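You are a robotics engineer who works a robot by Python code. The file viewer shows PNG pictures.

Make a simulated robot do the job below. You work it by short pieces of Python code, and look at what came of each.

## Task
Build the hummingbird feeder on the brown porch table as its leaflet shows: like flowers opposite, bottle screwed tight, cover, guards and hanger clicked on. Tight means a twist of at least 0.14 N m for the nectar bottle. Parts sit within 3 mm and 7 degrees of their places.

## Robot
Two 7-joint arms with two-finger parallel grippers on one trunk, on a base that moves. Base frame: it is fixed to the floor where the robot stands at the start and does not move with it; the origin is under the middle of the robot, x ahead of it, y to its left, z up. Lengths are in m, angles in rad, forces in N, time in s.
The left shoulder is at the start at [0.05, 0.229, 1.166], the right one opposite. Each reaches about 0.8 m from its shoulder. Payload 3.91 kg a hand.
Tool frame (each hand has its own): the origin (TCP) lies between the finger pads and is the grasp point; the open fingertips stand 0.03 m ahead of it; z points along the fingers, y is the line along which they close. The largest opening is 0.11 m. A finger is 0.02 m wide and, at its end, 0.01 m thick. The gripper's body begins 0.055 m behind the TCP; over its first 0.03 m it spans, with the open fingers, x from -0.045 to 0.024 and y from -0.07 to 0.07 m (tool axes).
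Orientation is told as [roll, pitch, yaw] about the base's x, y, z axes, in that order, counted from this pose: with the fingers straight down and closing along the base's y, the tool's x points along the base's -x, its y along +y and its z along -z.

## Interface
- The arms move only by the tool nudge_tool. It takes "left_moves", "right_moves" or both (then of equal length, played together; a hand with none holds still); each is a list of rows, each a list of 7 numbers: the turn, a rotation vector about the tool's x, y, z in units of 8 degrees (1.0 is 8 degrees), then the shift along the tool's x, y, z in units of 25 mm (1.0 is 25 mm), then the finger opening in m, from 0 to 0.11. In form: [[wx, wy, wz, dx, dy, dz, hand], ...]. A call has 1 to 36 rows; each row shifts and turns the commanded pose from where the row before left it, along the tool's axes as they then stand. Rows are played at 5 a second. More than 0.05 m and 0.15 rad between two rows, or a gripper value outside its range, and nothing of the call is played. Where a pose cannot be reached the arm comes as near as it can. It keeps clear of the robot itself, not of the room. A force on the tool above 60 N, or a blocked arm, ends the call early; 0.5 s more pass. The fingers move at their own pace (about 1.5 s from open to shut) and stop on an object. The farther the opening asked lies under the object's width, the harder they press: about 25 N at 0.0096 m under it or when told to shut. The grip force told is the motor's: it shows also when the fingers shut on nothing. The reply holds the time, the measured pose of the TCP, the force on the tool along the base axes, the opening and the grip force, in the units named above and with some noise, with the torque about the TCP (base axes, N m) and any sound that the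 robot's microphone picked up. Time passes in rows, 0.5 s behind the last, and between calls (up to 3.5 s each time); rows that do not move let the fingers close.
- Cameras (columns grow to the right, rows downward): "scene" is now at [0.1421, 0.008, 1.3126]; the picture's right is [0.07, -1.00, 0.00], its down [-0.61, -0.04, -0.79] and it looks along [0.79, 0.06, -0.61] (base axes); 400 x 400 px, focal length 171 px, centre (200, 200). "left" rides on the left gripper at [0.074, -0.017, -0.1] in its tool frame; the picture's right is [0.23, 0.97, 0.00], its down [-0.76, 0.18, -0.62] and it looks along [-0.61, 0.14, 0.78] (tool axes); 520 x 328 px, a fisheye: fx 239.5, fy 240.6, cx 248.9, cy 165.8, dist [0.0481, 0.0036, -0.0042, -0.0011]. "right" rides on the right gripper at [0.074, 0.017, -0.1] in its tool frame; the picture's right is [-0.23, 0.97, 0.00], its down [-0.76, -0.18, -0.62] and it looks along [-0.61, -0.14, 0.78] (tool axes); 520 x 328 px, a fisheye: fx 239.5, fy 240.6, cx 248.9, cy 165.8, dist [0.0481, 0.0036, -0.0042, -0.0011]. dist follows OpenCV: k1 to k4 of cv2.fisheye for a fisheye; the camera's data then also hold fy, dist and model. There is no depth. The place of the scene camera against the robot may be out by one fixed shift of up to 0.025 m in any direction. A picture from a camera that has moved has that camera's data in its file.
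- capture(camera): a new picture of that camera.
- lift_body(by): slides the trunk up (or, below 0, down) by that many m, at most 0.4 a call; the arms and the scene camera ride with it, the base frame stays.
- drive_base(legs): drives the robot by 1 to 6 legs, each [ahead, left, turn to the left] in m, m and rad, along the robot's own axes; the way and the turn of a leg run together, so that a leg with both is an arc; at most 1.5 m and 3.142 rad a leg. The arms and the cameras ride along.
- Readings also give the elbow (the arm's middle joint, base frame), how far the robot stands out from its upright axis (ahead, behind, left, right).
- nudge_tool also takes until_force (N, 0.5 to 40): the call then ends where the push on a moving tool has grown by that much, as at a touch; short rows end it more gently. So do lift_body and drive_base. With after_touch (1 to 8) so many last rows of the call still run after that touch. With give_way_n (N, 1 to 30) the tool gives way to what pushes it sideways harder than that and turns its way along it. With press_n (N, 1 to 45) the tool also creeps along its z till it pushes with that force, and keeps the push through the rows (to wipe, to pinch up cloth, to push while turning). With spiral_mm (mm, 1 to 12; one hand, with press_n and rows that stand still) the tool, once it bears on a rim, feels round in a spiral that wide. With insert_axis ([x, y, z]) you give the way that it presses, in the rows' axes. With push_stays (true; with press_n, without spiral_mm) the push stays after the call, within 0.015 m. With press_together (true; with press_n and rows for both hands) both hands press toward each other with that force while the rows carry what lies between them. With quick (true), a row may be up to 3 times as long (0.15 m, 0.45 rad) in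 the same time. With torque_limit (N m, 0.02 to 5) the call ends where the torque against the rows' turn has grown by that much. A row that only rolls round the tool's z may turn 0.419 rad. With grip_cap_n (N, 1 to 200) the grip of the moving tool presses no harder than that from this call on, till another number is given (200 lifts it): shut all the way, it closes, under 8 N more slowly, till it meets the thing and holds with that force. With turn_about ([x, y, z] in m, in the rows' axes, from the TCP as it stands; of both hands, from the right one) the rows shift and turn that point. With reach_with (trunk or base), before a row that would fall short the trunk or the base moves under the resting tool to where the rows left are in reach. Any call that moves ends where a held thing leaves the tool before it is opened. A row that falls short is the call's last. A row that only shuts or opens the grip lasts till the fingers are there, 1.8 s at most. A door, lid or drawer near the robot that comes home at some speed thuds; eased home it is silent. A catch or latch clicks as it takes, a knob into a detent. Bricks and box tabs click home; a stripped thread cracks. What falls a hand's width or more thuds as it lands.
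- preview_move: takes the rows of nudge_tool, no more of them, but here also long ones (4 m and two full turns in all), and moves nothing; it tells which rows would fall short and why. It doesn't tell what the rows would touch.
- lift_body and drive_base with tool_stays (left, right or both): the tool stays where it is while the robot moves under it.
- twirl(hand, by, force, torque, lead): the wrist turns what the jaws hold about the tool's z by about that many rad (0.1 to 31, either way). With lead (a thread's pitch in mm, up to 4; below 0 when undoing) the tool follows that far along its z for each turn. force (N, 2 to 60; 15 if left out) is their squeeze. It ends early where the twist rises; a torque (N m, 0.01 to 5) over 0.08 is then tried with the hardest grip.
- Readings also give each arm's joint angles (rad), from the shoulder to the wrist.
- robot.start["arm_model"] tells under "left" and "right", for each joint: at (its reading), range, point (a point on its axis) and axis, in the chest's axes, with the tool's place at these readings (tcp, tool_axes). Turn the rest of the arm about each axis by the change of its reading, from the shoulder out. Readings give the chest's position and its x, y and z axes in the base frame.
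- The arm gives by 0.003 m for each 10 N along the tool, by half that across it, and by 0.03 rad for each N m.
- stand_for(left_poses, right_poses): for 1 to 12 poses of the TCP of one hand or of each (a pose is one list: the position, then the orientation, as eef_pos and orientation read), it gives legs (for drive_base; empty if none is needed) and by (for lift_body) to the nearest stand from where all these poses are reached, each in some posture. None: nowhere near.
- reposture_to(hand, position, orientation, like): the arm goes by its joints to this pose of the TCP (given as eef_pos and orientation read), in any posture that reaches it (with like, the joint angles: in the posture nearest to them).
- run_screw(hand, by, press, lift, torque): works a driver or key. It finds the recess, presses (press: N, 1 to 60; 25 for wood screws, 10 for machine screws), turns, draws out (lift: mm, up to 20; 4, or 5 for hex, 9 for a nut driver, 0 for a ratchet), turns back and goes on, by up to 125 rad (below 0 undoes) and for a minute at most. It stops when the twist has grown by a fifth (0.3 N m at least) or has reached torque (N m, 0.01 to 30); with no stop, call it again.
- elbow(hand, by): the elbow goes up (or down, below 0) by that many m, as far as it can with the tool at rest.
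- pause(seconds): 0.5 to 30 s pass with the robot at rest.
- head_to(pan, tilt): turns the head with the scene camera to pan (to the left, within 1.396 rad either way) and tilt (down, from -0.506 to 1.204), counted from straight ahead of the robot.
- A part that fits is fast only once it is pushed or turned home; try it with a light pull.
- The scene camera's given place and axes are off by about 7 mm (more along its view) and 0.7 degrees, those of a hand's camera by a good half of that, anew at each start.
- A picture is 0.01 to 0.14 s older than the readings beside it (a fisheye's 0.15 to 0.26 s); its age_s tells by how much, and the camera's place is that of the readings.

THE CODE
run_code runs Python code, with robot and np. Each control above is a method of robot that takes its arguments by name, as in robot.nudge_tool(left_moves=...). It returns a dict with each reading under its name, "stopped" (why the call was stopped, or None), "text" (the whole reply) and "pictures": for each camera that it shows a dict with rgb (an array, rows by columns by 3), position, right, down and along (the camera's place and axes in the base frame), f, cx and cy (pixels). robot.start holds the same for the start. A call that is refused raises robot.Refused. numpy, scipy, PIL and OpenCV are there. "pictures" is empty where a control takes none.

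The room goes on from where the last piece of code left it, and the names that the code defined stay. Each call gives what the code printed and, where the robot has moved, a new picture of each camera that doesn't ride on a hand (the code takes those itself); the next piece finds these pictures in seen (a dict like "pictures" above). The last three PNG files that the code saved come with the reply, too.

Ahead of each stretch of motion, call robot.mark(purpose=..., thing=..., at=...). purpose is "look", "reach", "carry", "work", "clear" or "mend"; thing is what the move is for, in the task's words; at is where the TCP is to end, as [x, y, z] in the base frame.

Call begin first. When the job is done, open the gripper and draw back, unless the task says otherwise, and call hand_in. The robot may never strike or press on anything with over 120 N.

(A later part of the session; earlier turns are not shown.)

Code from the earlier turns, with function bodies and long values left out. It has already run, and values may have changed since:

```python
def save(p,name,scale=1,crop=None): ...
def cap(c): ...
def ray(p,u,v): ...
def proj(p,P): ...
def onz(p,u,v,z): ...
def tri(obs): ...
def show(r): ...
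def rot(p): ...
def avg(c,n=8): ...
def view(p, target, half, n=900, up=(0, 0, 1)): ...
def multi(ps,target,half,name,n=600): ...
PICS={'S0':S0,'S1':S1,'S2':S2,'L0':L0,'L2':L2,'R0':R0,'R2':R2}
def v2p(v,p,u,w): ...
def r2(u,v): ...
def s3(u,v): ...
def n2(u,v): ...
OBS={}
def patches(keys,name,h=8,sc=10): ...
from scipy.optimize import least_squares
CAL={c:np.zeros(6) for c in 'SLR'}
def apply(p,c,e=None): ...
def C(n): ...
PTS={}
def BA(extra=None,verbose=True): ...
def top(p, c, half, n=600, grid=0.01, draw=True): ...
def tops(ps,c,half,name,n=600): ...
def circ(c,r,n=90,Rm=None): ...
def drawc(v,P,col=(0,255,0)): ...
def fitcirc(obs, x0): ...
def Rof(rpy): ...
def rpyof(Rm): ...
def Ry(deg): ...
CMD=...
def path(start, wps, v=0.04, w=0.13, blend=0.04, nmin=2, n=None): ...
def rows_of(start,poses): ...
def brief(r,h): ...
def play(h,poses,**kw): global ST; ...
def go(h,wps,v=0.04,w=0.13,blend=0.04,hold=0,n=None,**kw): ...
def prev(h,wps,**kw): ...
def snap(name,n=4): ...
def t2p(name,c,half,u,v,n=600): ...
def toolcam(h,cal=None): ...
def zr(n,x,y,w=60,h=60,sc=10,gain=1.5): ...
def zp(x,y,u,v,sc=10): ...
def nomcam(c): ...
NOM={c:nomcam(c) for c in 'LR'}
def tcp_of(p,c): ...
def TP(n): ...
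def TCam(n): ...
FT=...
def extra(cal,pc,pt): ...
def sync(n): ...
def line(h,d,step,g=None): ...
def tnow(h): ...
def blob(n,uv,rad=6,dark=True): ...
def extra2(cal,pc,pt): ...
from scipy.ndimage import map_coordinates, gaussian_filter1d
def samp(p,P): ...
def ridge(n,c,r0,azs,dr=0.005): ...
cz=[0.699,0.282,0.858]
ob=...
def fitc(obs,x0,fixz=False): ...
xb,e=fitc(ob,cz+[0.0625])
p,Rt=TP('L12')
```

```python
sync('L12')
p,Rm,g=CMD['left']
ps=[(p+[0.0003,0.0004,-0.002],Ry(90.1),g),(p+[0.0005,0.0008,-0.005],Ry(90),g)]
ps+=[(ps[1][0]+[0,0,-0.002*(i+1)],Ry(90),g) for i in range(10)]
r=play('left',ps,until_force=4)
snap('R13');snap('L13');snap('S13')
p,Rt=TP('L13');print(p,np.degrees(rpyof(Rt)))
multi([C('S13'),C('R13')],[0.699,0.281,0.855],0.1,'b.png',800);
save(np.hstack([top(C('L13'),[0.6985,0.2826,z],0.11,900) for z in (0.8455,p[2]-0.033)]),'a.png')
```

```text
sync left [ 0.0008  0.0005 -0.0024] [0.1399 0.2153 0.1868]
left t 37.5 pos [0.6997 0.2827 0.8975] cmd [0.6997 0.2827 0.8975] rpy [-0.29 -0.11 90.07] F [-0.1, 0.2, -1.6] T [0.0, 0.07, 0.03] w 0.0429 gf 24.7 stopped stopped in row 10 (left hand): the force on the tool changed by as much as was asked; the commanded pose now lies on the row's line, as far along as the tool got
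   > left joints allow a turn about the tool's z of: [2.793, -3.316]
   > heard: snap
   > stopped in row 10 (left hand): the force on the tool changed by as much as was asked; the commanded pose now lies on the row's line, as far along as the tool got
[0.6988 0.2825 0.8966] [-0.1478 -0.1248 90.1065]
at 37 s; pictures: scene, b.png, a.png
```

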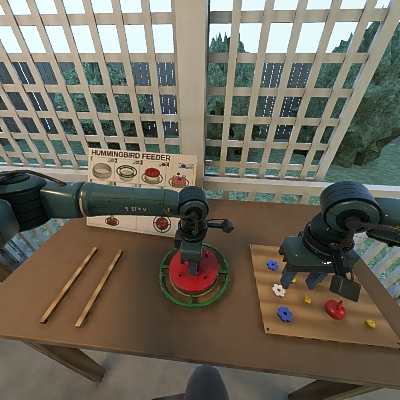

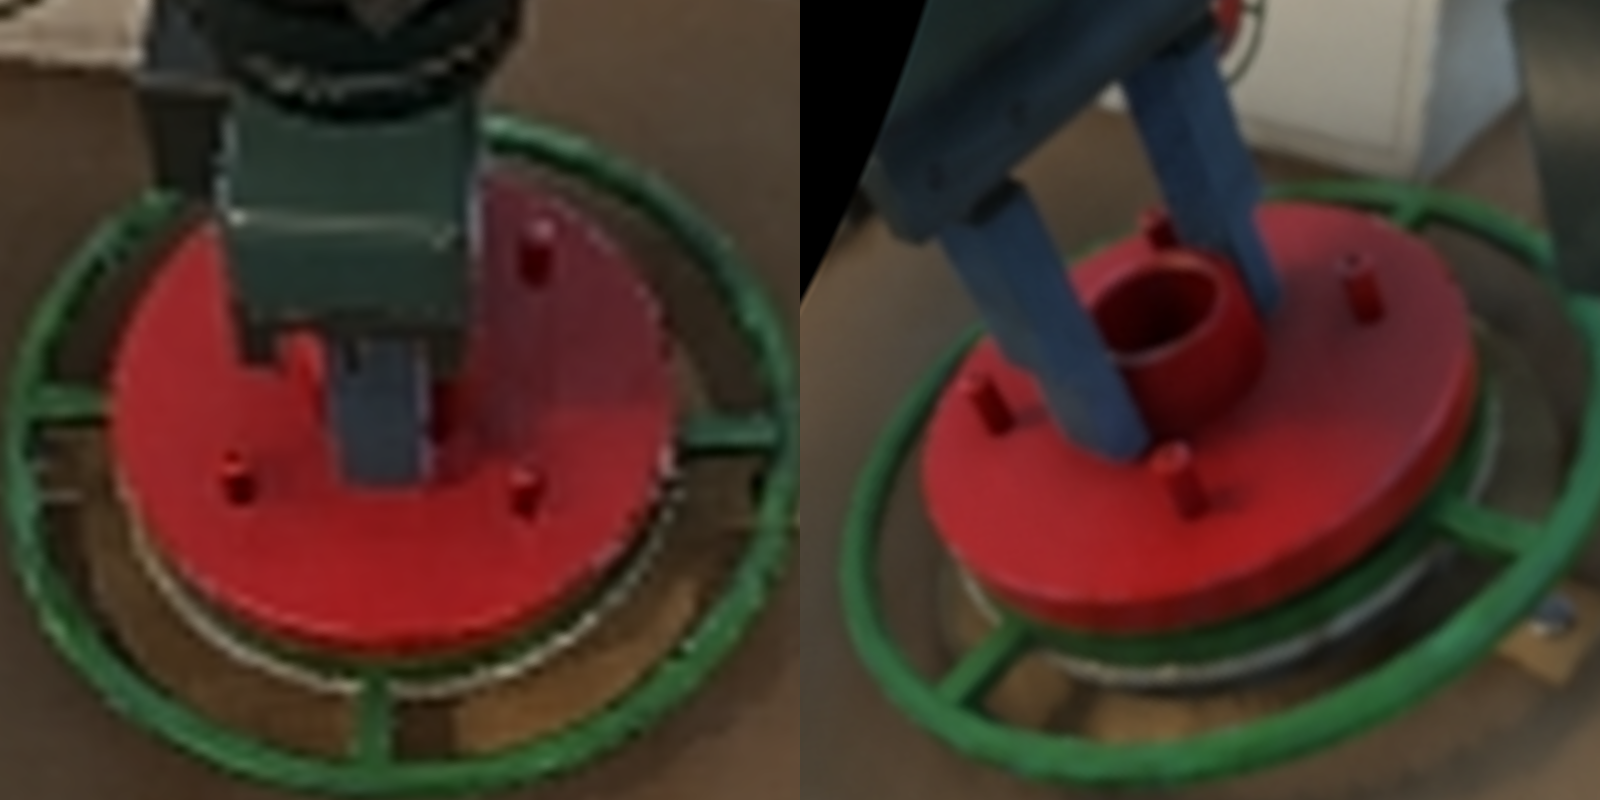

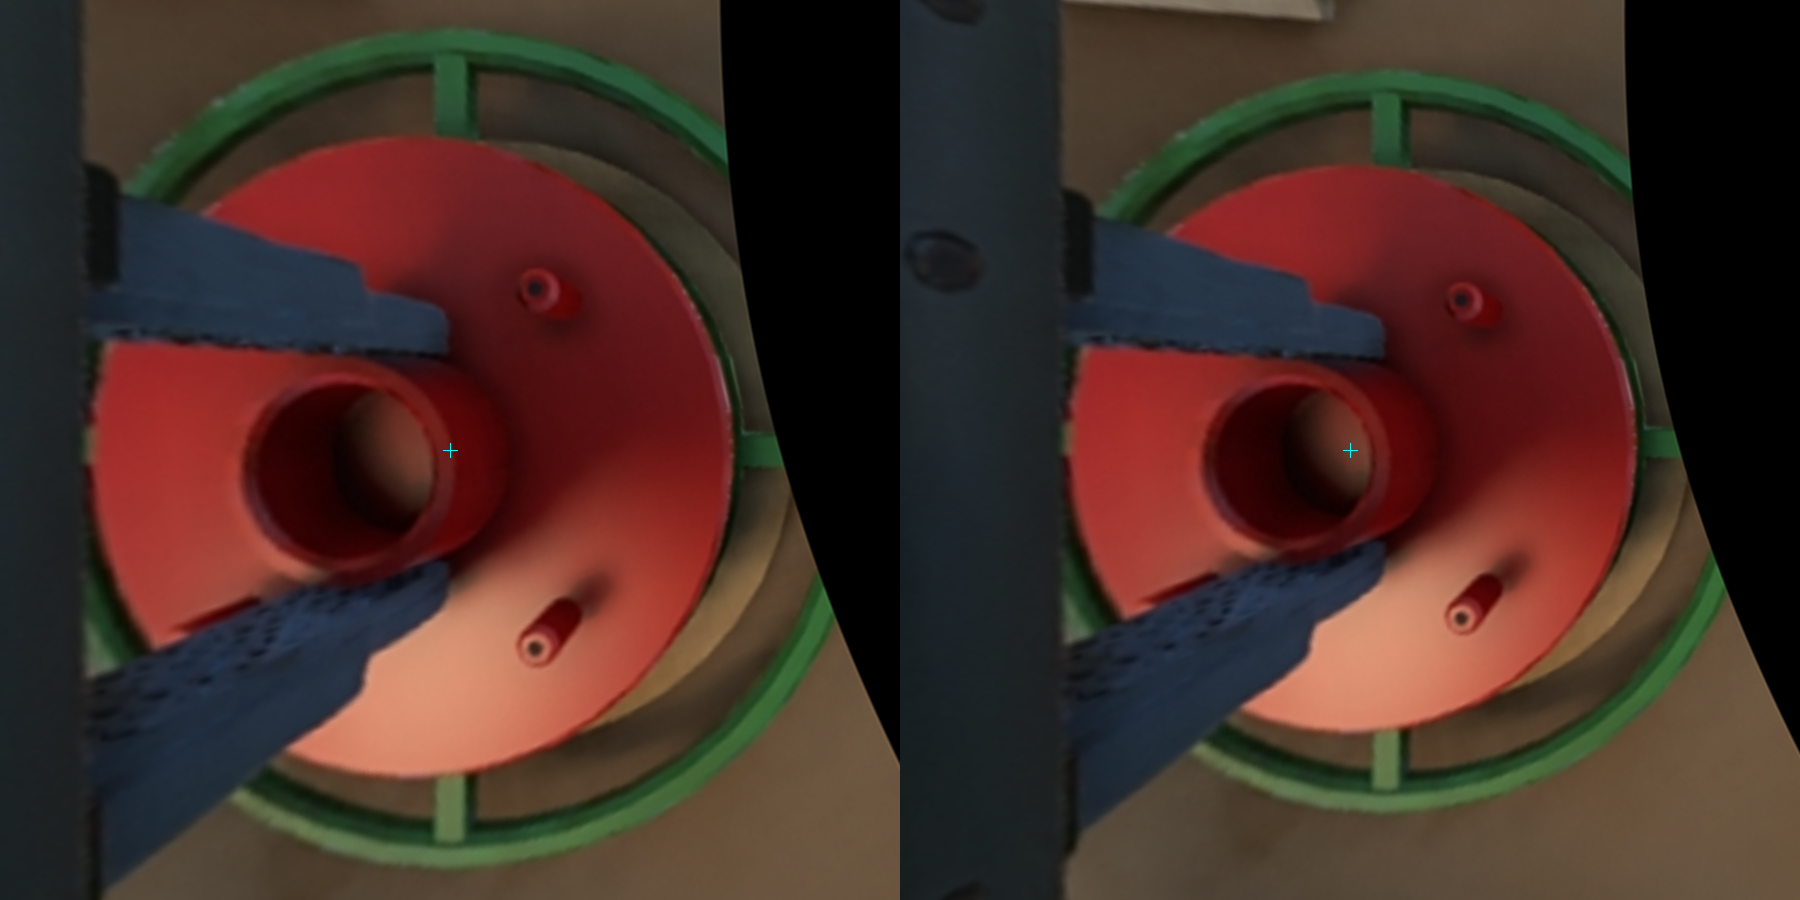

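```python
sync('L13')
robot.mark(purpose="work",thing="red cover",at=[0.6988,0.2825,0.896])
p,Rm,g=CMD['left']
r=play('left',[(p+[0,0,-0.0017*(i+1)],Rm,g) for i in range(3)]+[(p+[0,0,-0.0051],Rm,g)]*2)
tnow('left')
r=play('left',[(p+[0,0,dz],Rm,g) for dz in (-0.002,0,0.001,0.001,0.001)])
tnow('left')
```

```text
sync left [-0.0009 -0.0002 -0.0009] [0.01   0.1387 0.0378]
left t 38.5 pos [0.7    0.2827 0.8972] cmd [0.6988 0.2825 0.8915] rpy [-0.06 -0.06 90.01] F [-0.2, 1.3, 7.7] T [0.05, 0.21, 0.03] w 0.0429 gf 25.0 stopped None
   > left joints allow a turn about the tool's z of: [2.793, -3.491]
cam-tcp [0.6994 0.2833 0.8963] [ 0.01 -0.13 90.12]
left t 39.6 pos [0.6998 0.2832 0.898 ] cmd [0.6988 0.2825 0.8976] rpy [-0.17 -0.11 90.07] F [-0.1, 0.5, -1.7] T [0.01, -0.02, -0.03] w 0.0429 gf 24.7 stopped None
   > left joints allow a turn about the tool's z of: [2.793, -3.316]
cam-tcp [0.6992 0.2832 0.8978] [-0.19 -0.13 90.09]
at 40 s; pictures: scene
```

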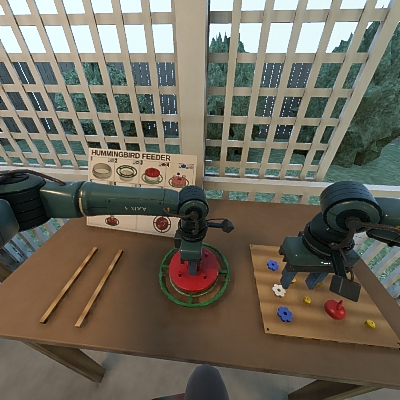

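```python
r=play('left',[(p+[0,0,dz],Rm,g) for dz in (0.0023,0.0035,0.0035,0.0035)])
tnow('left')
snap('R14')
multi([C('R13'),C('R14')],[0.699,0.281,0.855],0.1,'b.png',800);
```

```text
left t 40.5 pos [0.7001 0.2831 0.9016] cmd [0.6988 0.2825 0.9001] rpy [-0.17 -0.11 90.07] F [0.7, -0.7, -2.2] T [-0.01, 0.0, -0.03] w 0.0429 gf 24.8 stopped None
   > left joints allow a turn about the tool's z of: [2.793, -3.316]
cam-tcp [0.6999 0.2847 0.9025] [-0.25 -0.12 90.09]
at 41 s; pictures: scene, b.png
```

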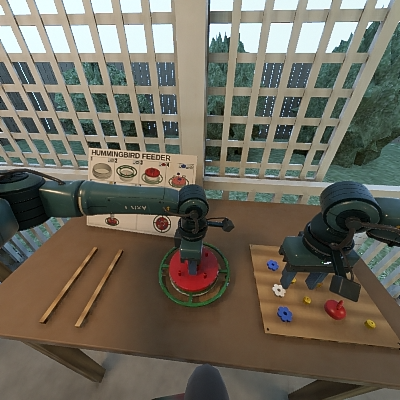

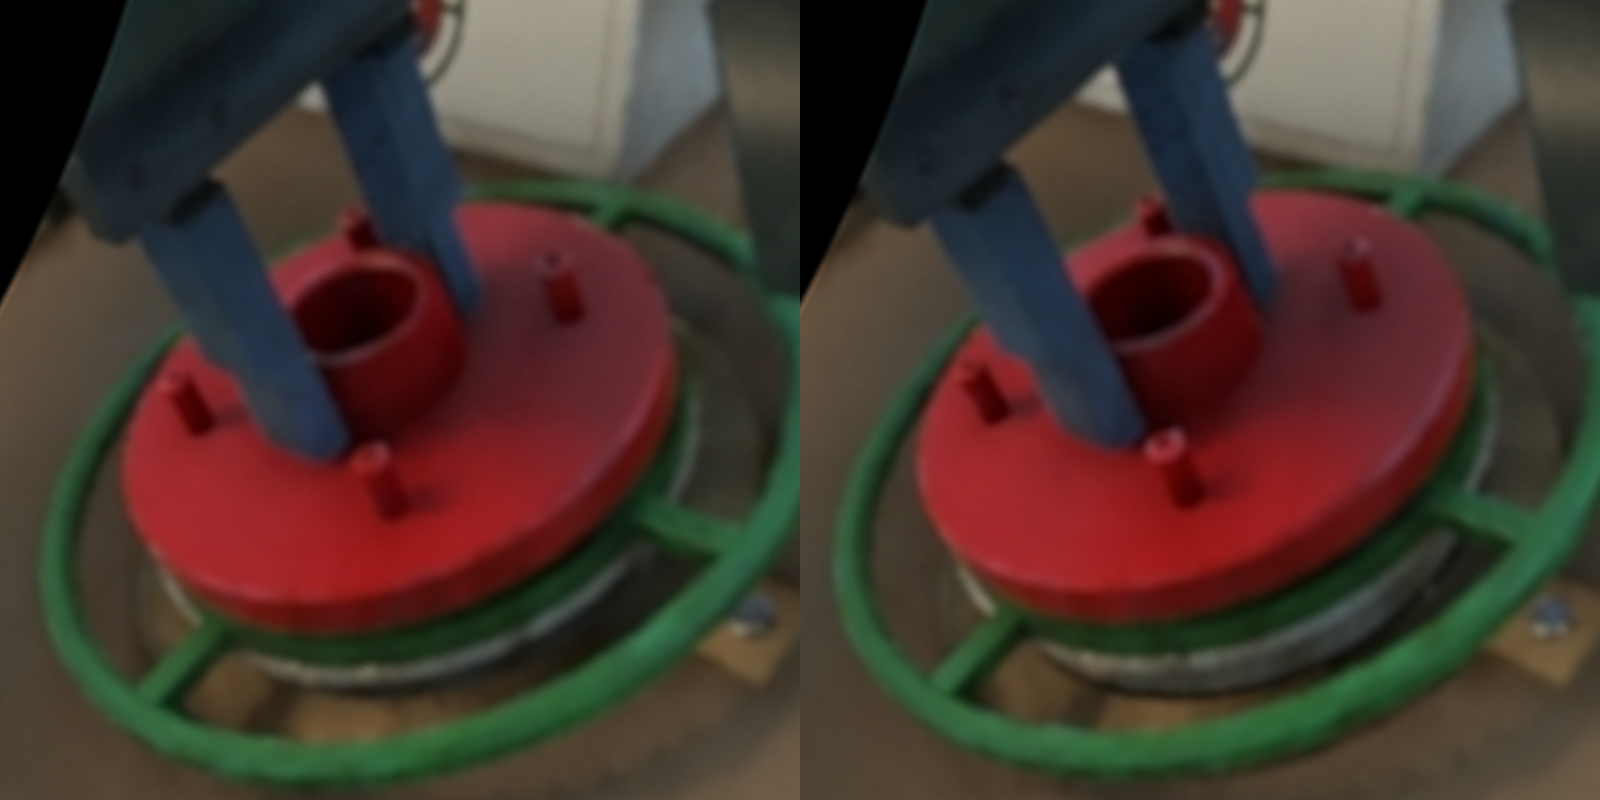

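```python
ps=[(p+[-0.0003,-0.0007,0.002],Rm,g),(p+[-0.0005,-0.001,0.0005],Rm,g)]+[(p+[-0.0005,-0.001,0.0005-0.0015*(i+1)],Rm,g) for i in range(5)]
r=play('left',ps,until_force=4)
snap('R15');snap('L15')
p,Rt=TP('L15');print(p,np.degrees(rpyof(Rt)))
multi([C('R13'),C('R15')],[0.699,0.281,0.855],0.1,'b.png',800);
```

```text
left t 42.2 pos [0.6994 0.2827 0.8968] cmd [0.6994 0.2827 0.8968] rpy [-0.06 -0.11 90.07] F [1.0, 0.5, 0.4] T [0.0, 0.09, 0.01] w 0.0429 gf 24.8 stopped stopped in row 6 (left hand): the force on the tool changed by as much as was asked; the commanded pose now lies on the row's line, as far along as the tool got
   > left joints allow a turn about the tool's z of: [2.793, -3.316]
   > stopped in row 6 (left hand): the force on the tool changed by as much as was asked; the commanded pose now lies on the row's line, as far along as the tool got
[0.6985 0.2824 0.8971] [-0.0866 -0.0607 90.0745]
at 42 s; pictures: scene, b.png
```

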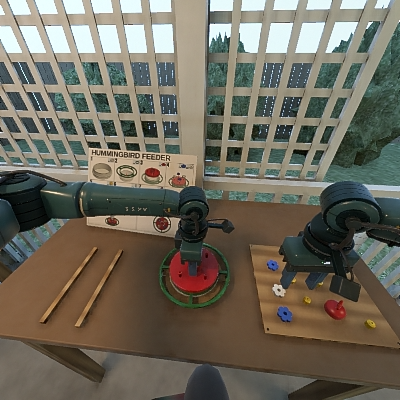

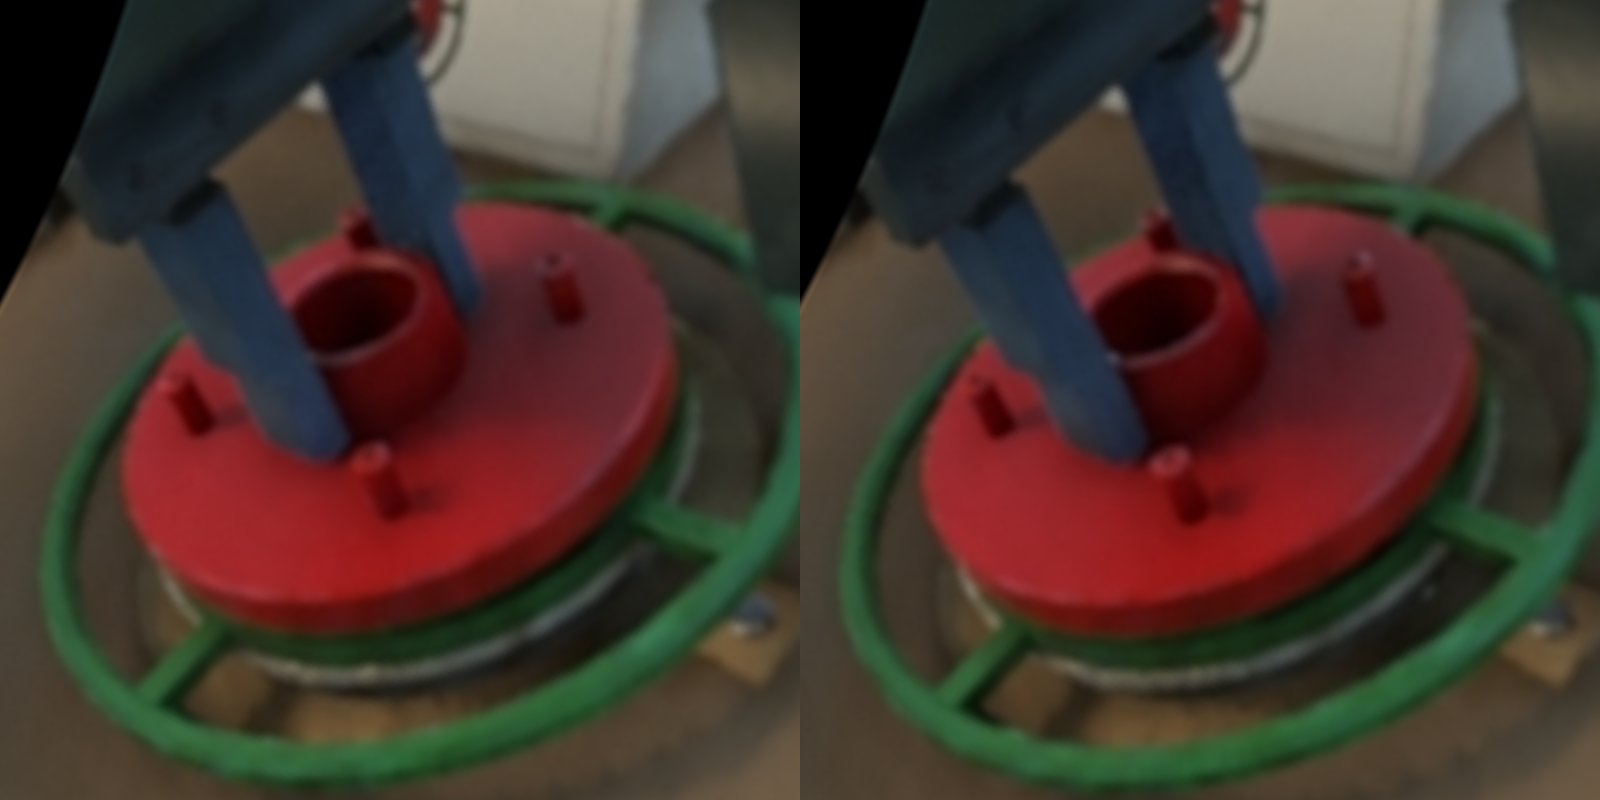

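```python
sync('L15');sync('R15')
RH=Rof([np.radians(-40),0,0]);print(RH[:,2])
pw=np.array([0.67,0.47,0.91])-0.03*RH[:,2]
p,Rm,g=CMD['left']
wp=[(p+[0,0,0.04],None,0.058),(p+[0,0.04,0.075],Ry(80),0.05),(pw,RH,0.02)]
q=prev('left',wp)
if 'every row' in q['text']:
    robot.mark(purpose="clear",thing="red cover",at=[float(x) for x in pw])
    r=play('left',[(p,Rm,0.058)]*2)
    r=go('left',wp);print(r['left_joint angles'],r['left_elbow'])
    B=PTS['B1']
    robot.mark(purpose="reach",thing="blue flower",at=[float(B[0]),float(B[1]),0.858])
    r=go('right',[([B[0],B[1],0.92],Ry(4),0.048),([B[0],B[1],0.885],None,None)])
    snap('R16');snap('L16');snap('S16')
    save(np.vstack([rot(PICS['L16']),rot(PICS['R16'])]),'r.png',2)
    print(TP('R16')[0])
    tops([C('R16')],B,0.03,'a.png')
    tops([C('S16'),C('L16'),C('R16')],[0.6985,0.2825,0.881],0.06,'b.png')
```

```text
sync left [-0.0009 -0.0003  0.0003] [-0.0538 -0.0294  0.0055]
sync right [-0.0009  0.0004  0.0024] [ 0.2086 -0.1527  0.2112]
[ 0.     -0.6428 -0.766 ]
17 rows: every row is in reach
left t 42.9 pos [0.6994 0.2827 0.8967] cmd [0.6985 0.2824 0.8971] rpy [-0.06 -0.11 90.07] F [-0.7, -0.3, 0.2] T [0.02, 0.0, -0.02] w 0.0576 gf 0.1 stopped None
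   > left joints allow a turn about the tool's z of: [2.793, -3.316]
left t 46.8 pos [0.6703 0.489  0.9341] cmd [0.67   0.4893 0.933 ] rpy [-40.16   0.    -0.17] F [-0.3, 0.8, -0.3] T [0.04, 0.01, 0.01] w 0.0187 gf 0.0 stopped None
   > left joints allow a turn about the tool's z of: [0.175, -5.76]
[1.203, 1.312, -1.428, 1.915, -1.079, 1.059, -2.765] [0.4152, 0.7635, 1.1343]
right t 48.4 pos [0.748  0.042  0.8854] cmd [0.7457 0.043  0.885 ] rpy [0.11 0.   4.18] F [0.2, 1.4, -0.1] T [0.0, 0.03, -0.03] w 0.0489 gf 0.0 stopped None
   > right joints allow a turn about the tool's z of: [5.411, -0.698]
[0.7477 0.0437 0.8857]
at 48 s; pictures: scene, r.png, a.png, b.png
```

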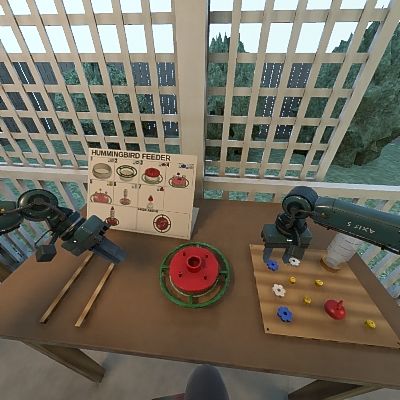

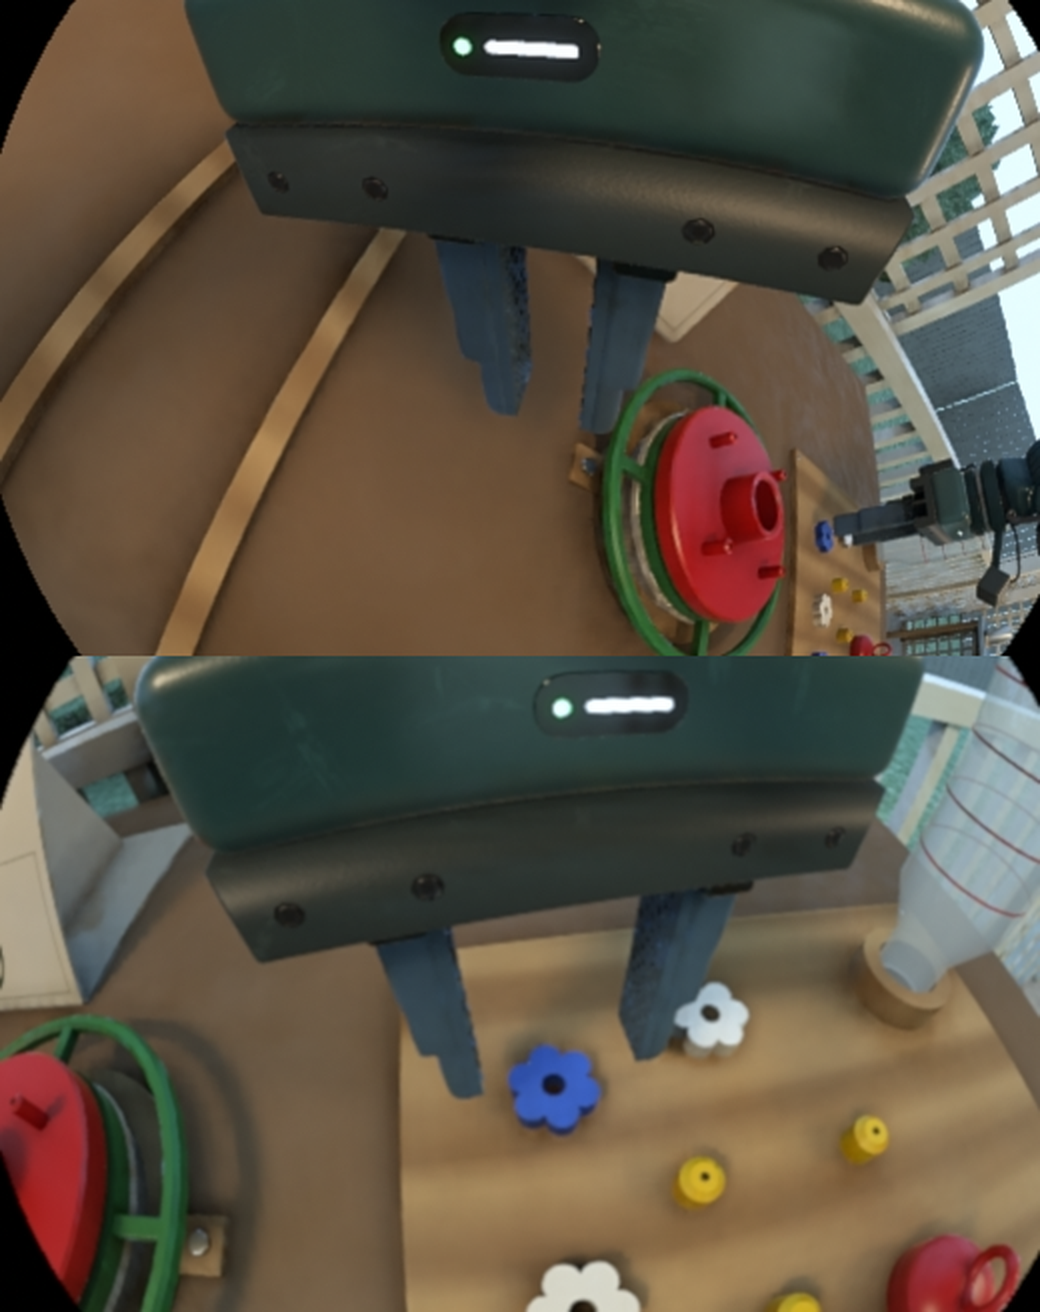

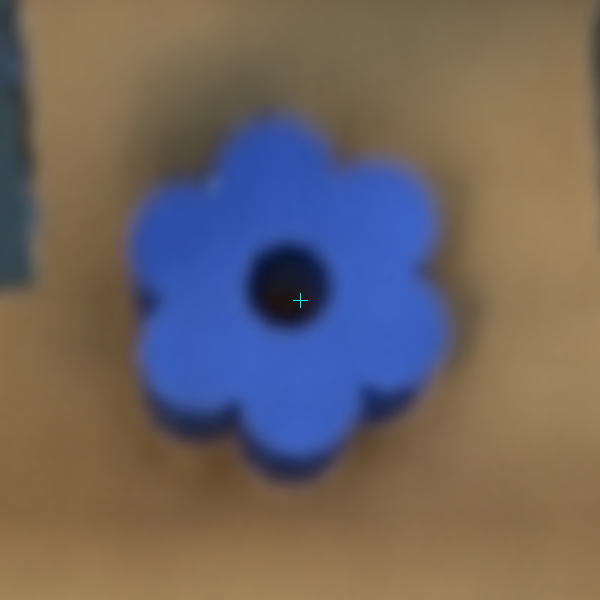

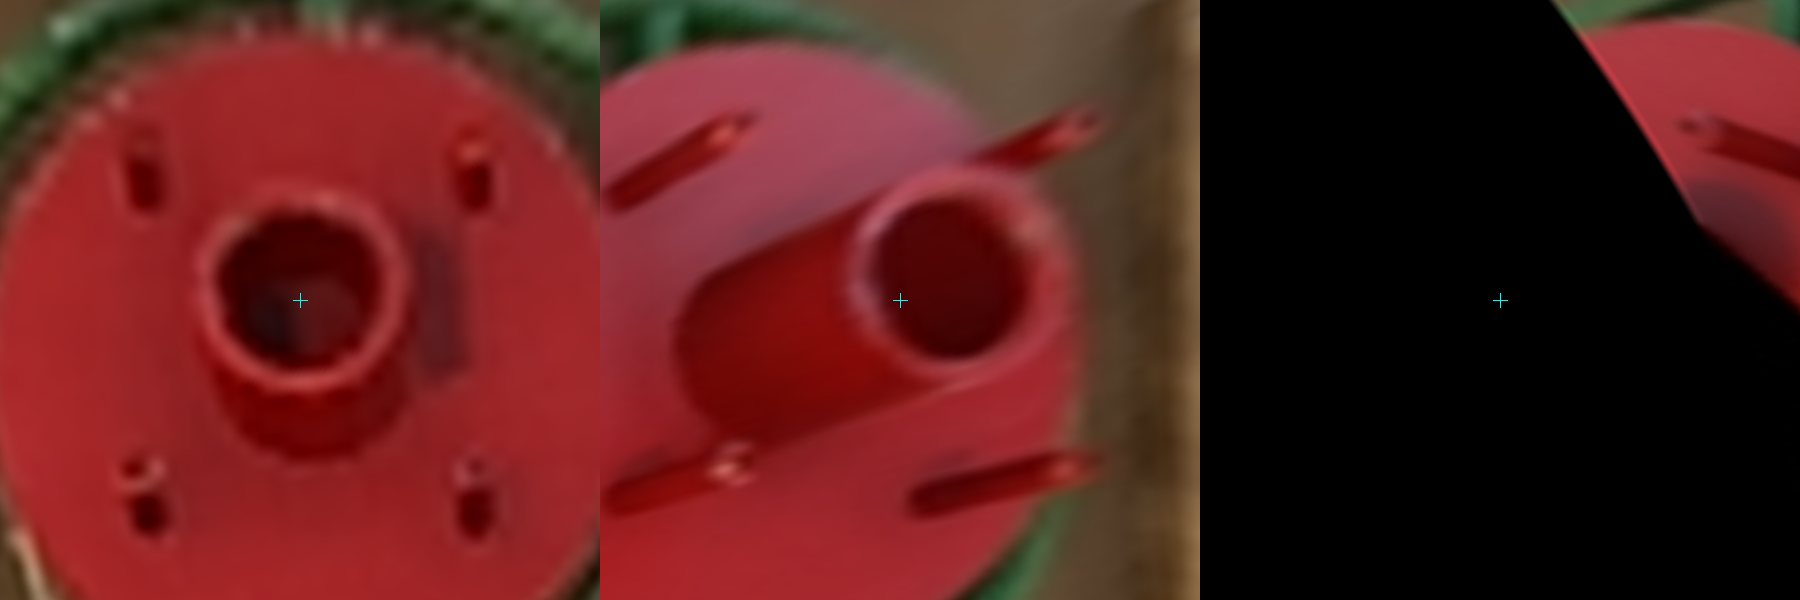

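```python
for k,uv,rad in [('B1',r2(553,1084-656),8),('W1',r2(711,1013-656),7),('G1',r2(704,1176-656),3),('G2',r2(875,1130-656),3)]: OBS['R16',k]=blob('R16',uv,rad)
OBS['R16','hsR']=np.array(r2(199,1241-656))
sync('R16')
B=onz(C('R16'),*OBS['R16','B1'],0.8342);print(B)
r=go('right',[([B[0],B[1],0.858],Ry(4),None)],v=0.02)
p,Rm,g=CMD['right']
r=play('right',[(p,Rm,0.0)]*3)
tnow('right')
FC=np.array([0.6985,0.2825]);A=0.034
PEG={'FL':FC+[A,A],'FR':FC+[A,-A],'NL':FC+[-A,A],'NR':FC+[-A,-A]}
if 0.027<r['right_gripper_width']<0.037:
    t=PEG['FL']
    robot.mark(purpose="carry",thing="blue flower",at=[float(t[0]),float(t[1]),0.898])
    r=go('right',[([p[0],p[1],0.95],None,None),([t[0],t[1],0.95],Ry(40),None),([t[0],t[1],0.925],None,None)],blend=0.04)
    snap('R17');snap('L17');snap('S17')
    save(np.vstack([rot(PICS['L17']),rot(PICS['R17'])]),'r.png',2)
    print(TP('R17')[0])
    tops([C('R17'),C('L17')],[0.6985,0.2825,0.881],0.06,'b.png',900)
```

```text
sync right [0.0021 0.0007 0.0007] [ 0.1456 -0.0529  0.0907]
[0.7469 0.0443 0.8342]
right t 49.5 pos [0.7481 0.0439 0.8573] cmd [0.7469 0.0443 0.858 ] rpy [-0.11 -0.17  3.9 ] F [-1.5, -0.3, 4.0] T [0.08, 0.11, 0.03] w 0.0485 gf 0.1 stopped None
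   > right joints allow a turn about the tool's z of: [5.411, -0.698]
right t 50.7 pos [0.748  0.0444 0.8573] cmd [0.7469 0.0443 0.858 ] rpy [ 0.   -0.23  3.9 ] F [0.0, -0.4, 5.0] T [-0.03, 0.09, 0.02] w 0.0322 gf 24.9 stopped None
   > right joints allow a turn about the tool's z of: [5.411, -0.698]
cam-tcp [0.7468 0.0438 0.8584] [ 0.03 -0.19  3.85]
right t 53.5 pos [0.7337 0.3165 0.9226] cmd [0.7325 0.3165 0.925 ] rpy [-0.23  0.   39.88] F [-0.6, 1.1, 0.5] T [0.01, 0.0, 0.0] w 0.0322 gf 25.0 stopped None
   > right joints allow a turn about the tool's z of: [5.76, -0.349]
[0.732  0.3177 0.9222]
at 54 s; pictures: scene, r.png, b.png
```

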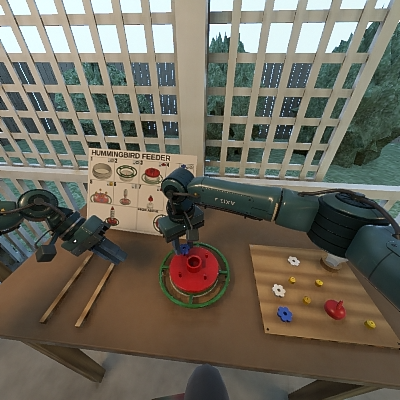

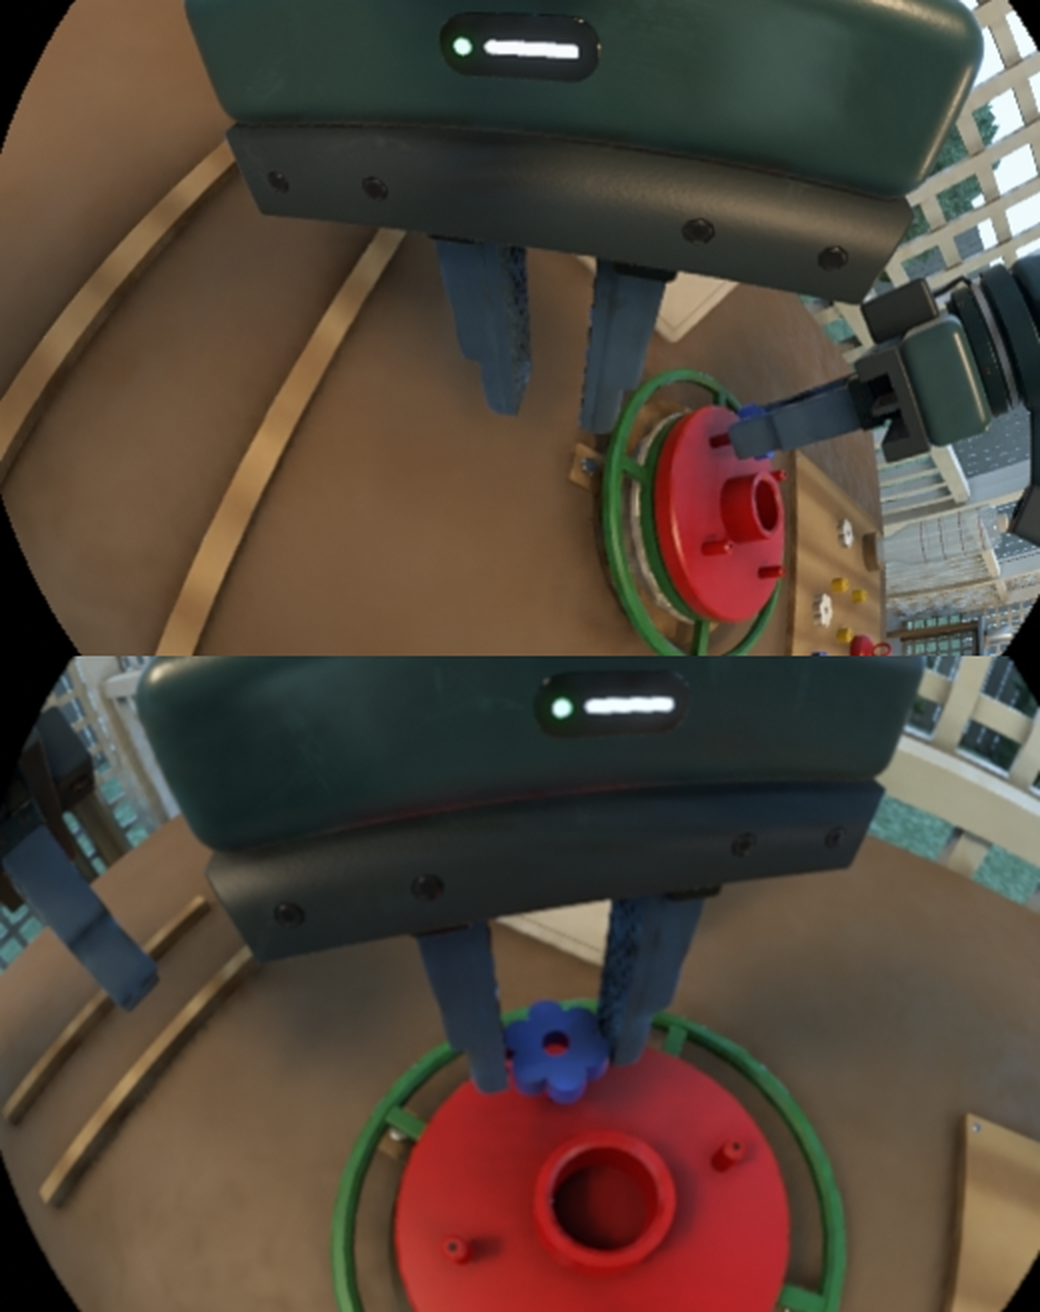

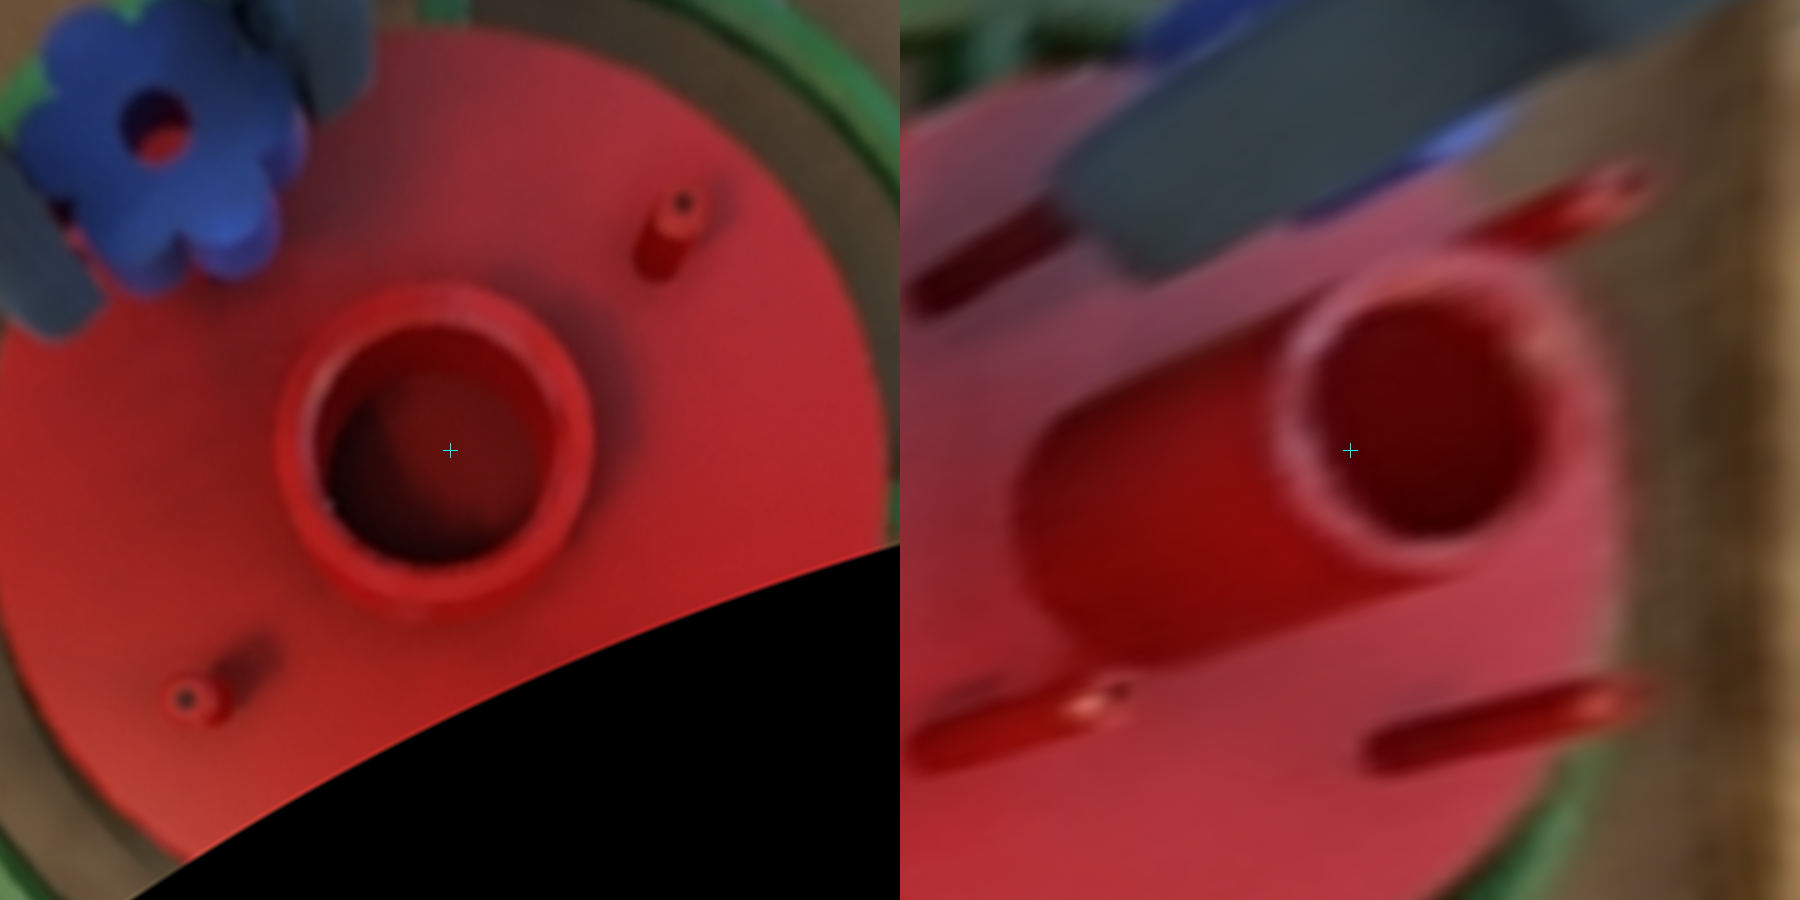

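```python
def dot(n,c,half=0.0022,it=5):
    # dark dot centroid on plane z=c[2], near c
    c=np.array(c,float);p=C(n)
    for i in range(it):
        im=top(p,c,half,41,draw=False).astype(float)[...,0];U,V=np.meshgrid(np.arange(41),np.arange(41));m=np.hypot(U-20.5,V-20.5)<20
        lo=im[m].min();hi=np.percentile(im[m],70);W=np.clip((lo+0.6*(hi-lo)-im),0,None)*m
        s=2*half/41;c[0]-=((W*V).sum()/W.sum()-20.5)*s;c[1]-=((W*U).sum()/W.sum()-20.5)*s
    return c
ZP=0.8827
c=[0.6985,0.2825,0.881]
a=dot('R17',onz(C('R17'),*t2p('R17',c,0.06,683,203,900),ZP));b=dot('R17',onz(C('R17'),*t2p('R17',c,0.06,185,699,900),ZP))
m=(a+b)/2;d=a-m;FL=m+[-d[1],d[0],0];print(a,b,m,np.linalg.norm(d),FL)
p,Rt=TP('R17');print(p,np.degrees(rpyof(Rt)))
ft=p+Rt@[0,0,0.0225];print(ft)
save(np.hstack([top(C('R17'),ft,0.025,800),top(C('R17'),p+Rt@[0,0,0.03],0.025,800)]),'a.png')
vs=multi([C('S17'),C('L17')],[0.732,0.3177,0.888],0.035,'b.png',800)
for v in vs:
    drawc(v,[FL+[0,0,-0.001*i] for i in range(17)]);drawc(v,circ(ft,0.0173,40),(255,255,0))
save(np.hstack([v['rgb'] for v in vs]),'b.png')
```

```text
[0.7307 0.2518 0.8827] [0.6652 0.3173 0.8827] [0.698  0.2846 0.8827] 0.04631044283965968 [0.7307 0.3173 0.8827]
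[0.732  0.3177 0.9222] [-0.291  -0.0053 39.7407]
[0.7321 0.3176 0.8997]
at 54 s; pictures: a.png, b.png
```

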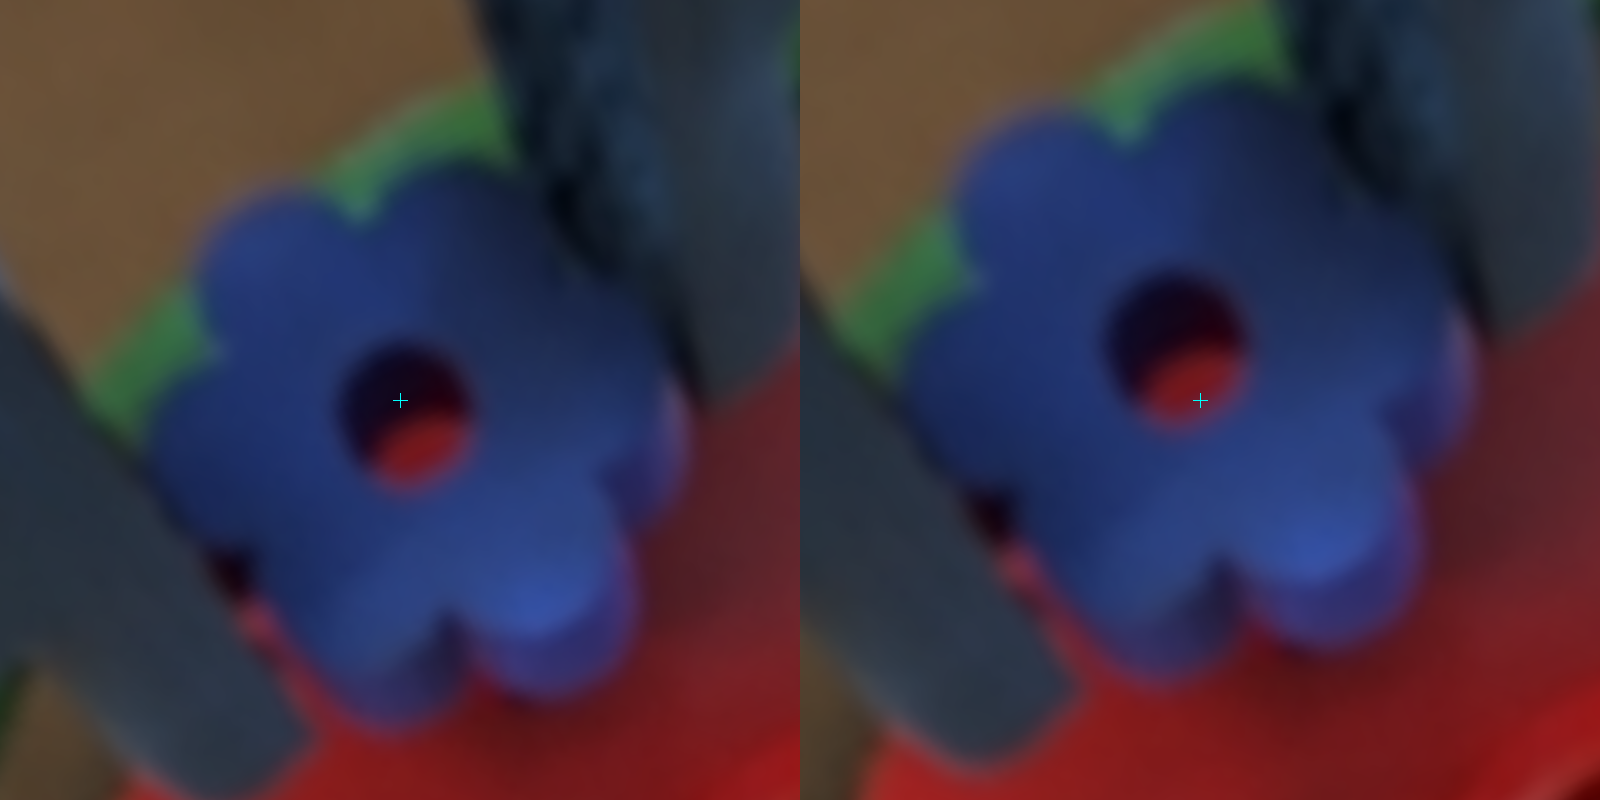

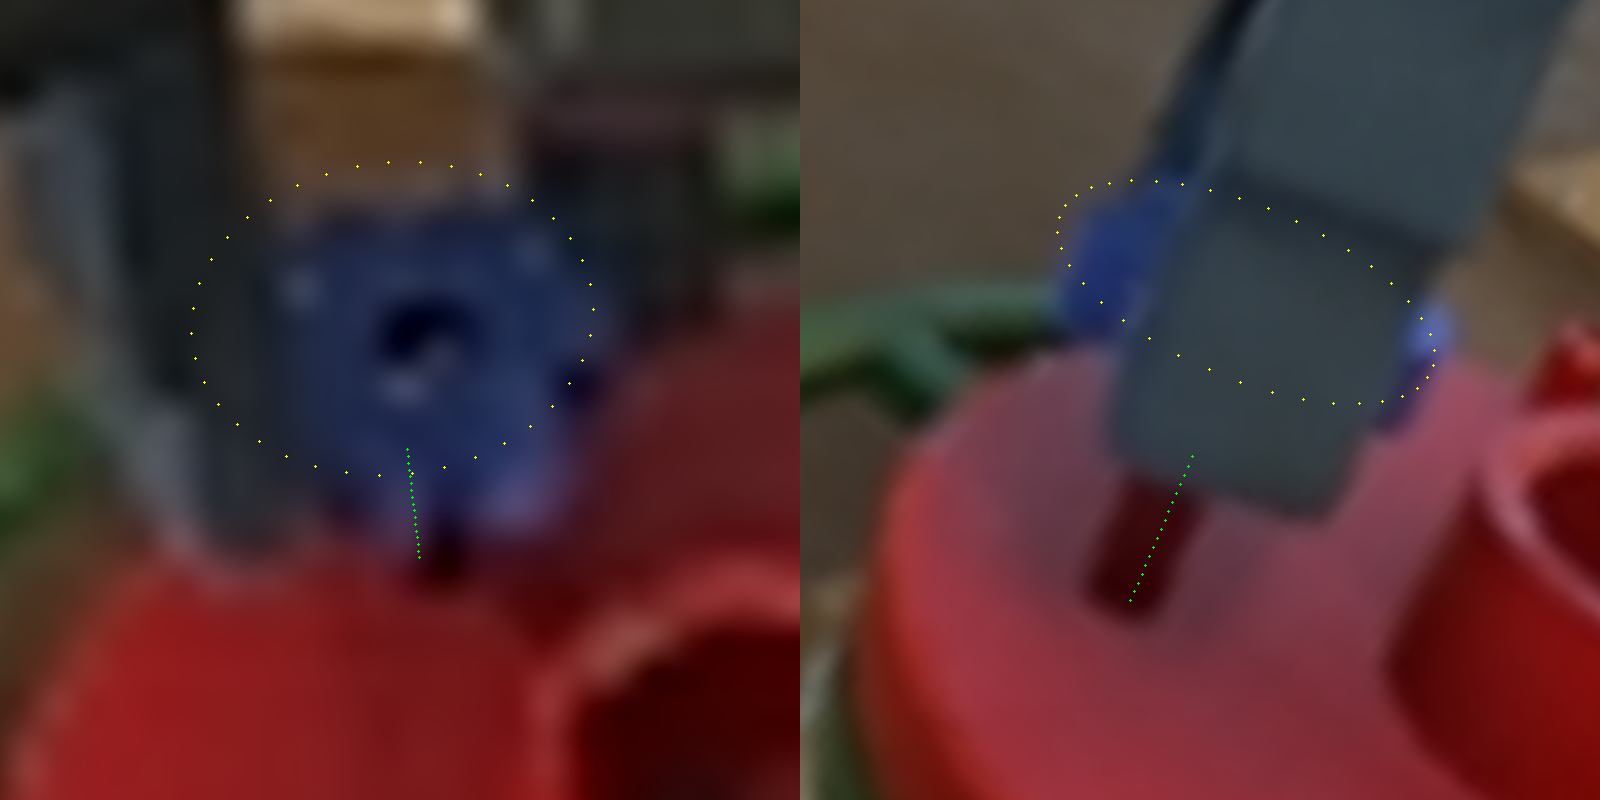

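```python
cam=apply(NOM['R'],CAL['R'])
def shifted(cam,y):
    q=dict(cam);q['position']=cam['position']-np.array([0,y,0]);return q
for i,j in ((2,8),(3,9),(0,10)):
    print(tri([(shifted(cam,FT[i][2]),*FT[i][3]),(shifted(cam,FT[j][2]),*FT[j][3])]))
# cover outer radius from different views
def edge(n,c,r0,azs,dr=0.006,fn=lambda c:c[...,0]-c[...,1],sign=-1):
    p=C(n);out=[];rs=np.linspace(r0-dr,r0+dr,121)
    A=np.radians(azs);P=np.array(c)+np.stack([np.outer(np.cos(A),rs),np.outer(np.sin(A),rs),np.zeros((len(A),len(rs)))],-1)
    col,uv=samp(p,P.reshape(-1,3));col=fn(col.reshape(len(A),len(rs),3));uv=uv.reshape(len(A),len(rs),2)
    for g,w in zip(col,uv):
        d=sign*gaussian_filter1d(g,3,order=1);i=d.argmax()
        if 6<i<114 and 2<w[i][0]<p['rgb'].shape[1]-3 and 2<w[i][1]<p['rgb'].shape[0]-3: out.append(w[i])
    return p,out
cz=[0.6985,0.2825,0.865]
for n,azs in (('S16',np.arange(-100,101,5)),('R17',np.r_[np.arange(-95,10,4),np.arange(70,150,4)]),('L15',np.r_[np.arange(-170,30,4),np.arange(75,110,4)]),('L16',np.arange(-160,20,5)),('R15',np.r_[np.arange(-30,20,4),np.arange(110,150,4)])):
    print(n,fitc([edge(n,cz,0.069,azs)],cz+[0.069],True),C(n)['position'])
for n in ('L15','L13','L10'):
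    p,Rt=TP(n);z=p[2]-0.0141 if n!='L10' else p[2]-0.0135
    uv=[blob(n,r2(656,500),3),blob(n,r2(409,447),3)];X=[onz(C(n),*u,z) for u in uv];print(n,X,np.linalg.norm(X[0]-X[1])/2**.5)
```

```text
(array([ 0.0081, -0.001 ,  0.0329]), [0.0002, 0.0002])
(array([-0.0101, -0.0006,  0.0312]), [0.0, 0.0])
(array([0.0081, 0.0006, 0.0331]), [0.0004, 0.0004])
S16 (array([0.6969, 0.2819, 0.8645, 0.0692]), np.float64(0.0002851113465014432)) [0.4136 0.2425 1.2993]
R17 (array([0.6981, 0.2845, 0.865 , 0.0674]), np.float64(0.00010974536794469691)) [0.6604 0.2865 1.0262]
L15 (array([0.6984, 0.2815, 0.8653, 0.0688]), np.float64(0.00012608199867537861)) [0.7136 0.2066 1.003 ]
L16 (array([0.6987, 0.2824, 0.8656, 0.0688]), np.float64(0.0005820048121944685)) [0.5955 0.5456 1.0242]
R15 (array([0.6971, 0.2816, 0.8651, 0.0689]), np.float64(0.00021725541772212031)) [0.5525 0.0608 1.0663]
L15 [array([0.7319, 0.2487, 0.883 ]), array([0.6648, 0.2488, 0.883 ])] 0.04749959095869239
L13 [array([0.7324, 0.2489, 0.8825]), array([0.6651, 0.2488, 0.8825])] 0.047532647675504844
L10 [array([0.7528, 0.6697, 0.848 ]), array([0.6855, 0.6699, 0.848 ])] 0.04755864917185671
at 54 s; pictures: none, as the robot has not moved
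```

```python
sync('R17')
p0=CMD['right'][0].copy()
r=play('right',line('right',[-0.0002,0,-0.033],0.0025),until_force=3)
snap('R18');snap('L18')
p,Rt=TP('R18');print(p,p-p0)
save(rot(PICS['R18']),'r.png',2)
multi([C('R18'),C('L18')],[0.732,0.3177,0.875],0.045,'b.png',800);
```

```text
sync right [-0.0005  0.0012 -0.0028] [-0.2199 -0.1906 -0.2594]
right t 55.2 pos [0.7324 0.3156 0.913 ] cmd [0.7324 0.3156 0.913 ] rpy [-0.23  0.   39.88] F [0.7, 0.3, 0.5] T [-0.02, -0.01, 0.01] w 0.0322 gf 24.8 stopped stopped in row 6 (right hand): the force on the tool changed by as much as was asked; the commanded pose now lies on the row's line, as far along as the tool got
   > right joints allow a turn about the tool's z of: [5.76, -0.349]
   > stopped in row 6 (right hand): the force on the tool changed by as much as was asked; the commanded pose now lies on the row's line, as far along as the tool got
[0.7321 0.3175 0.9119] [ 0.0001 -0.0002 -0.0103]
at 55 s; pictures: scene, r.png, b.png
```

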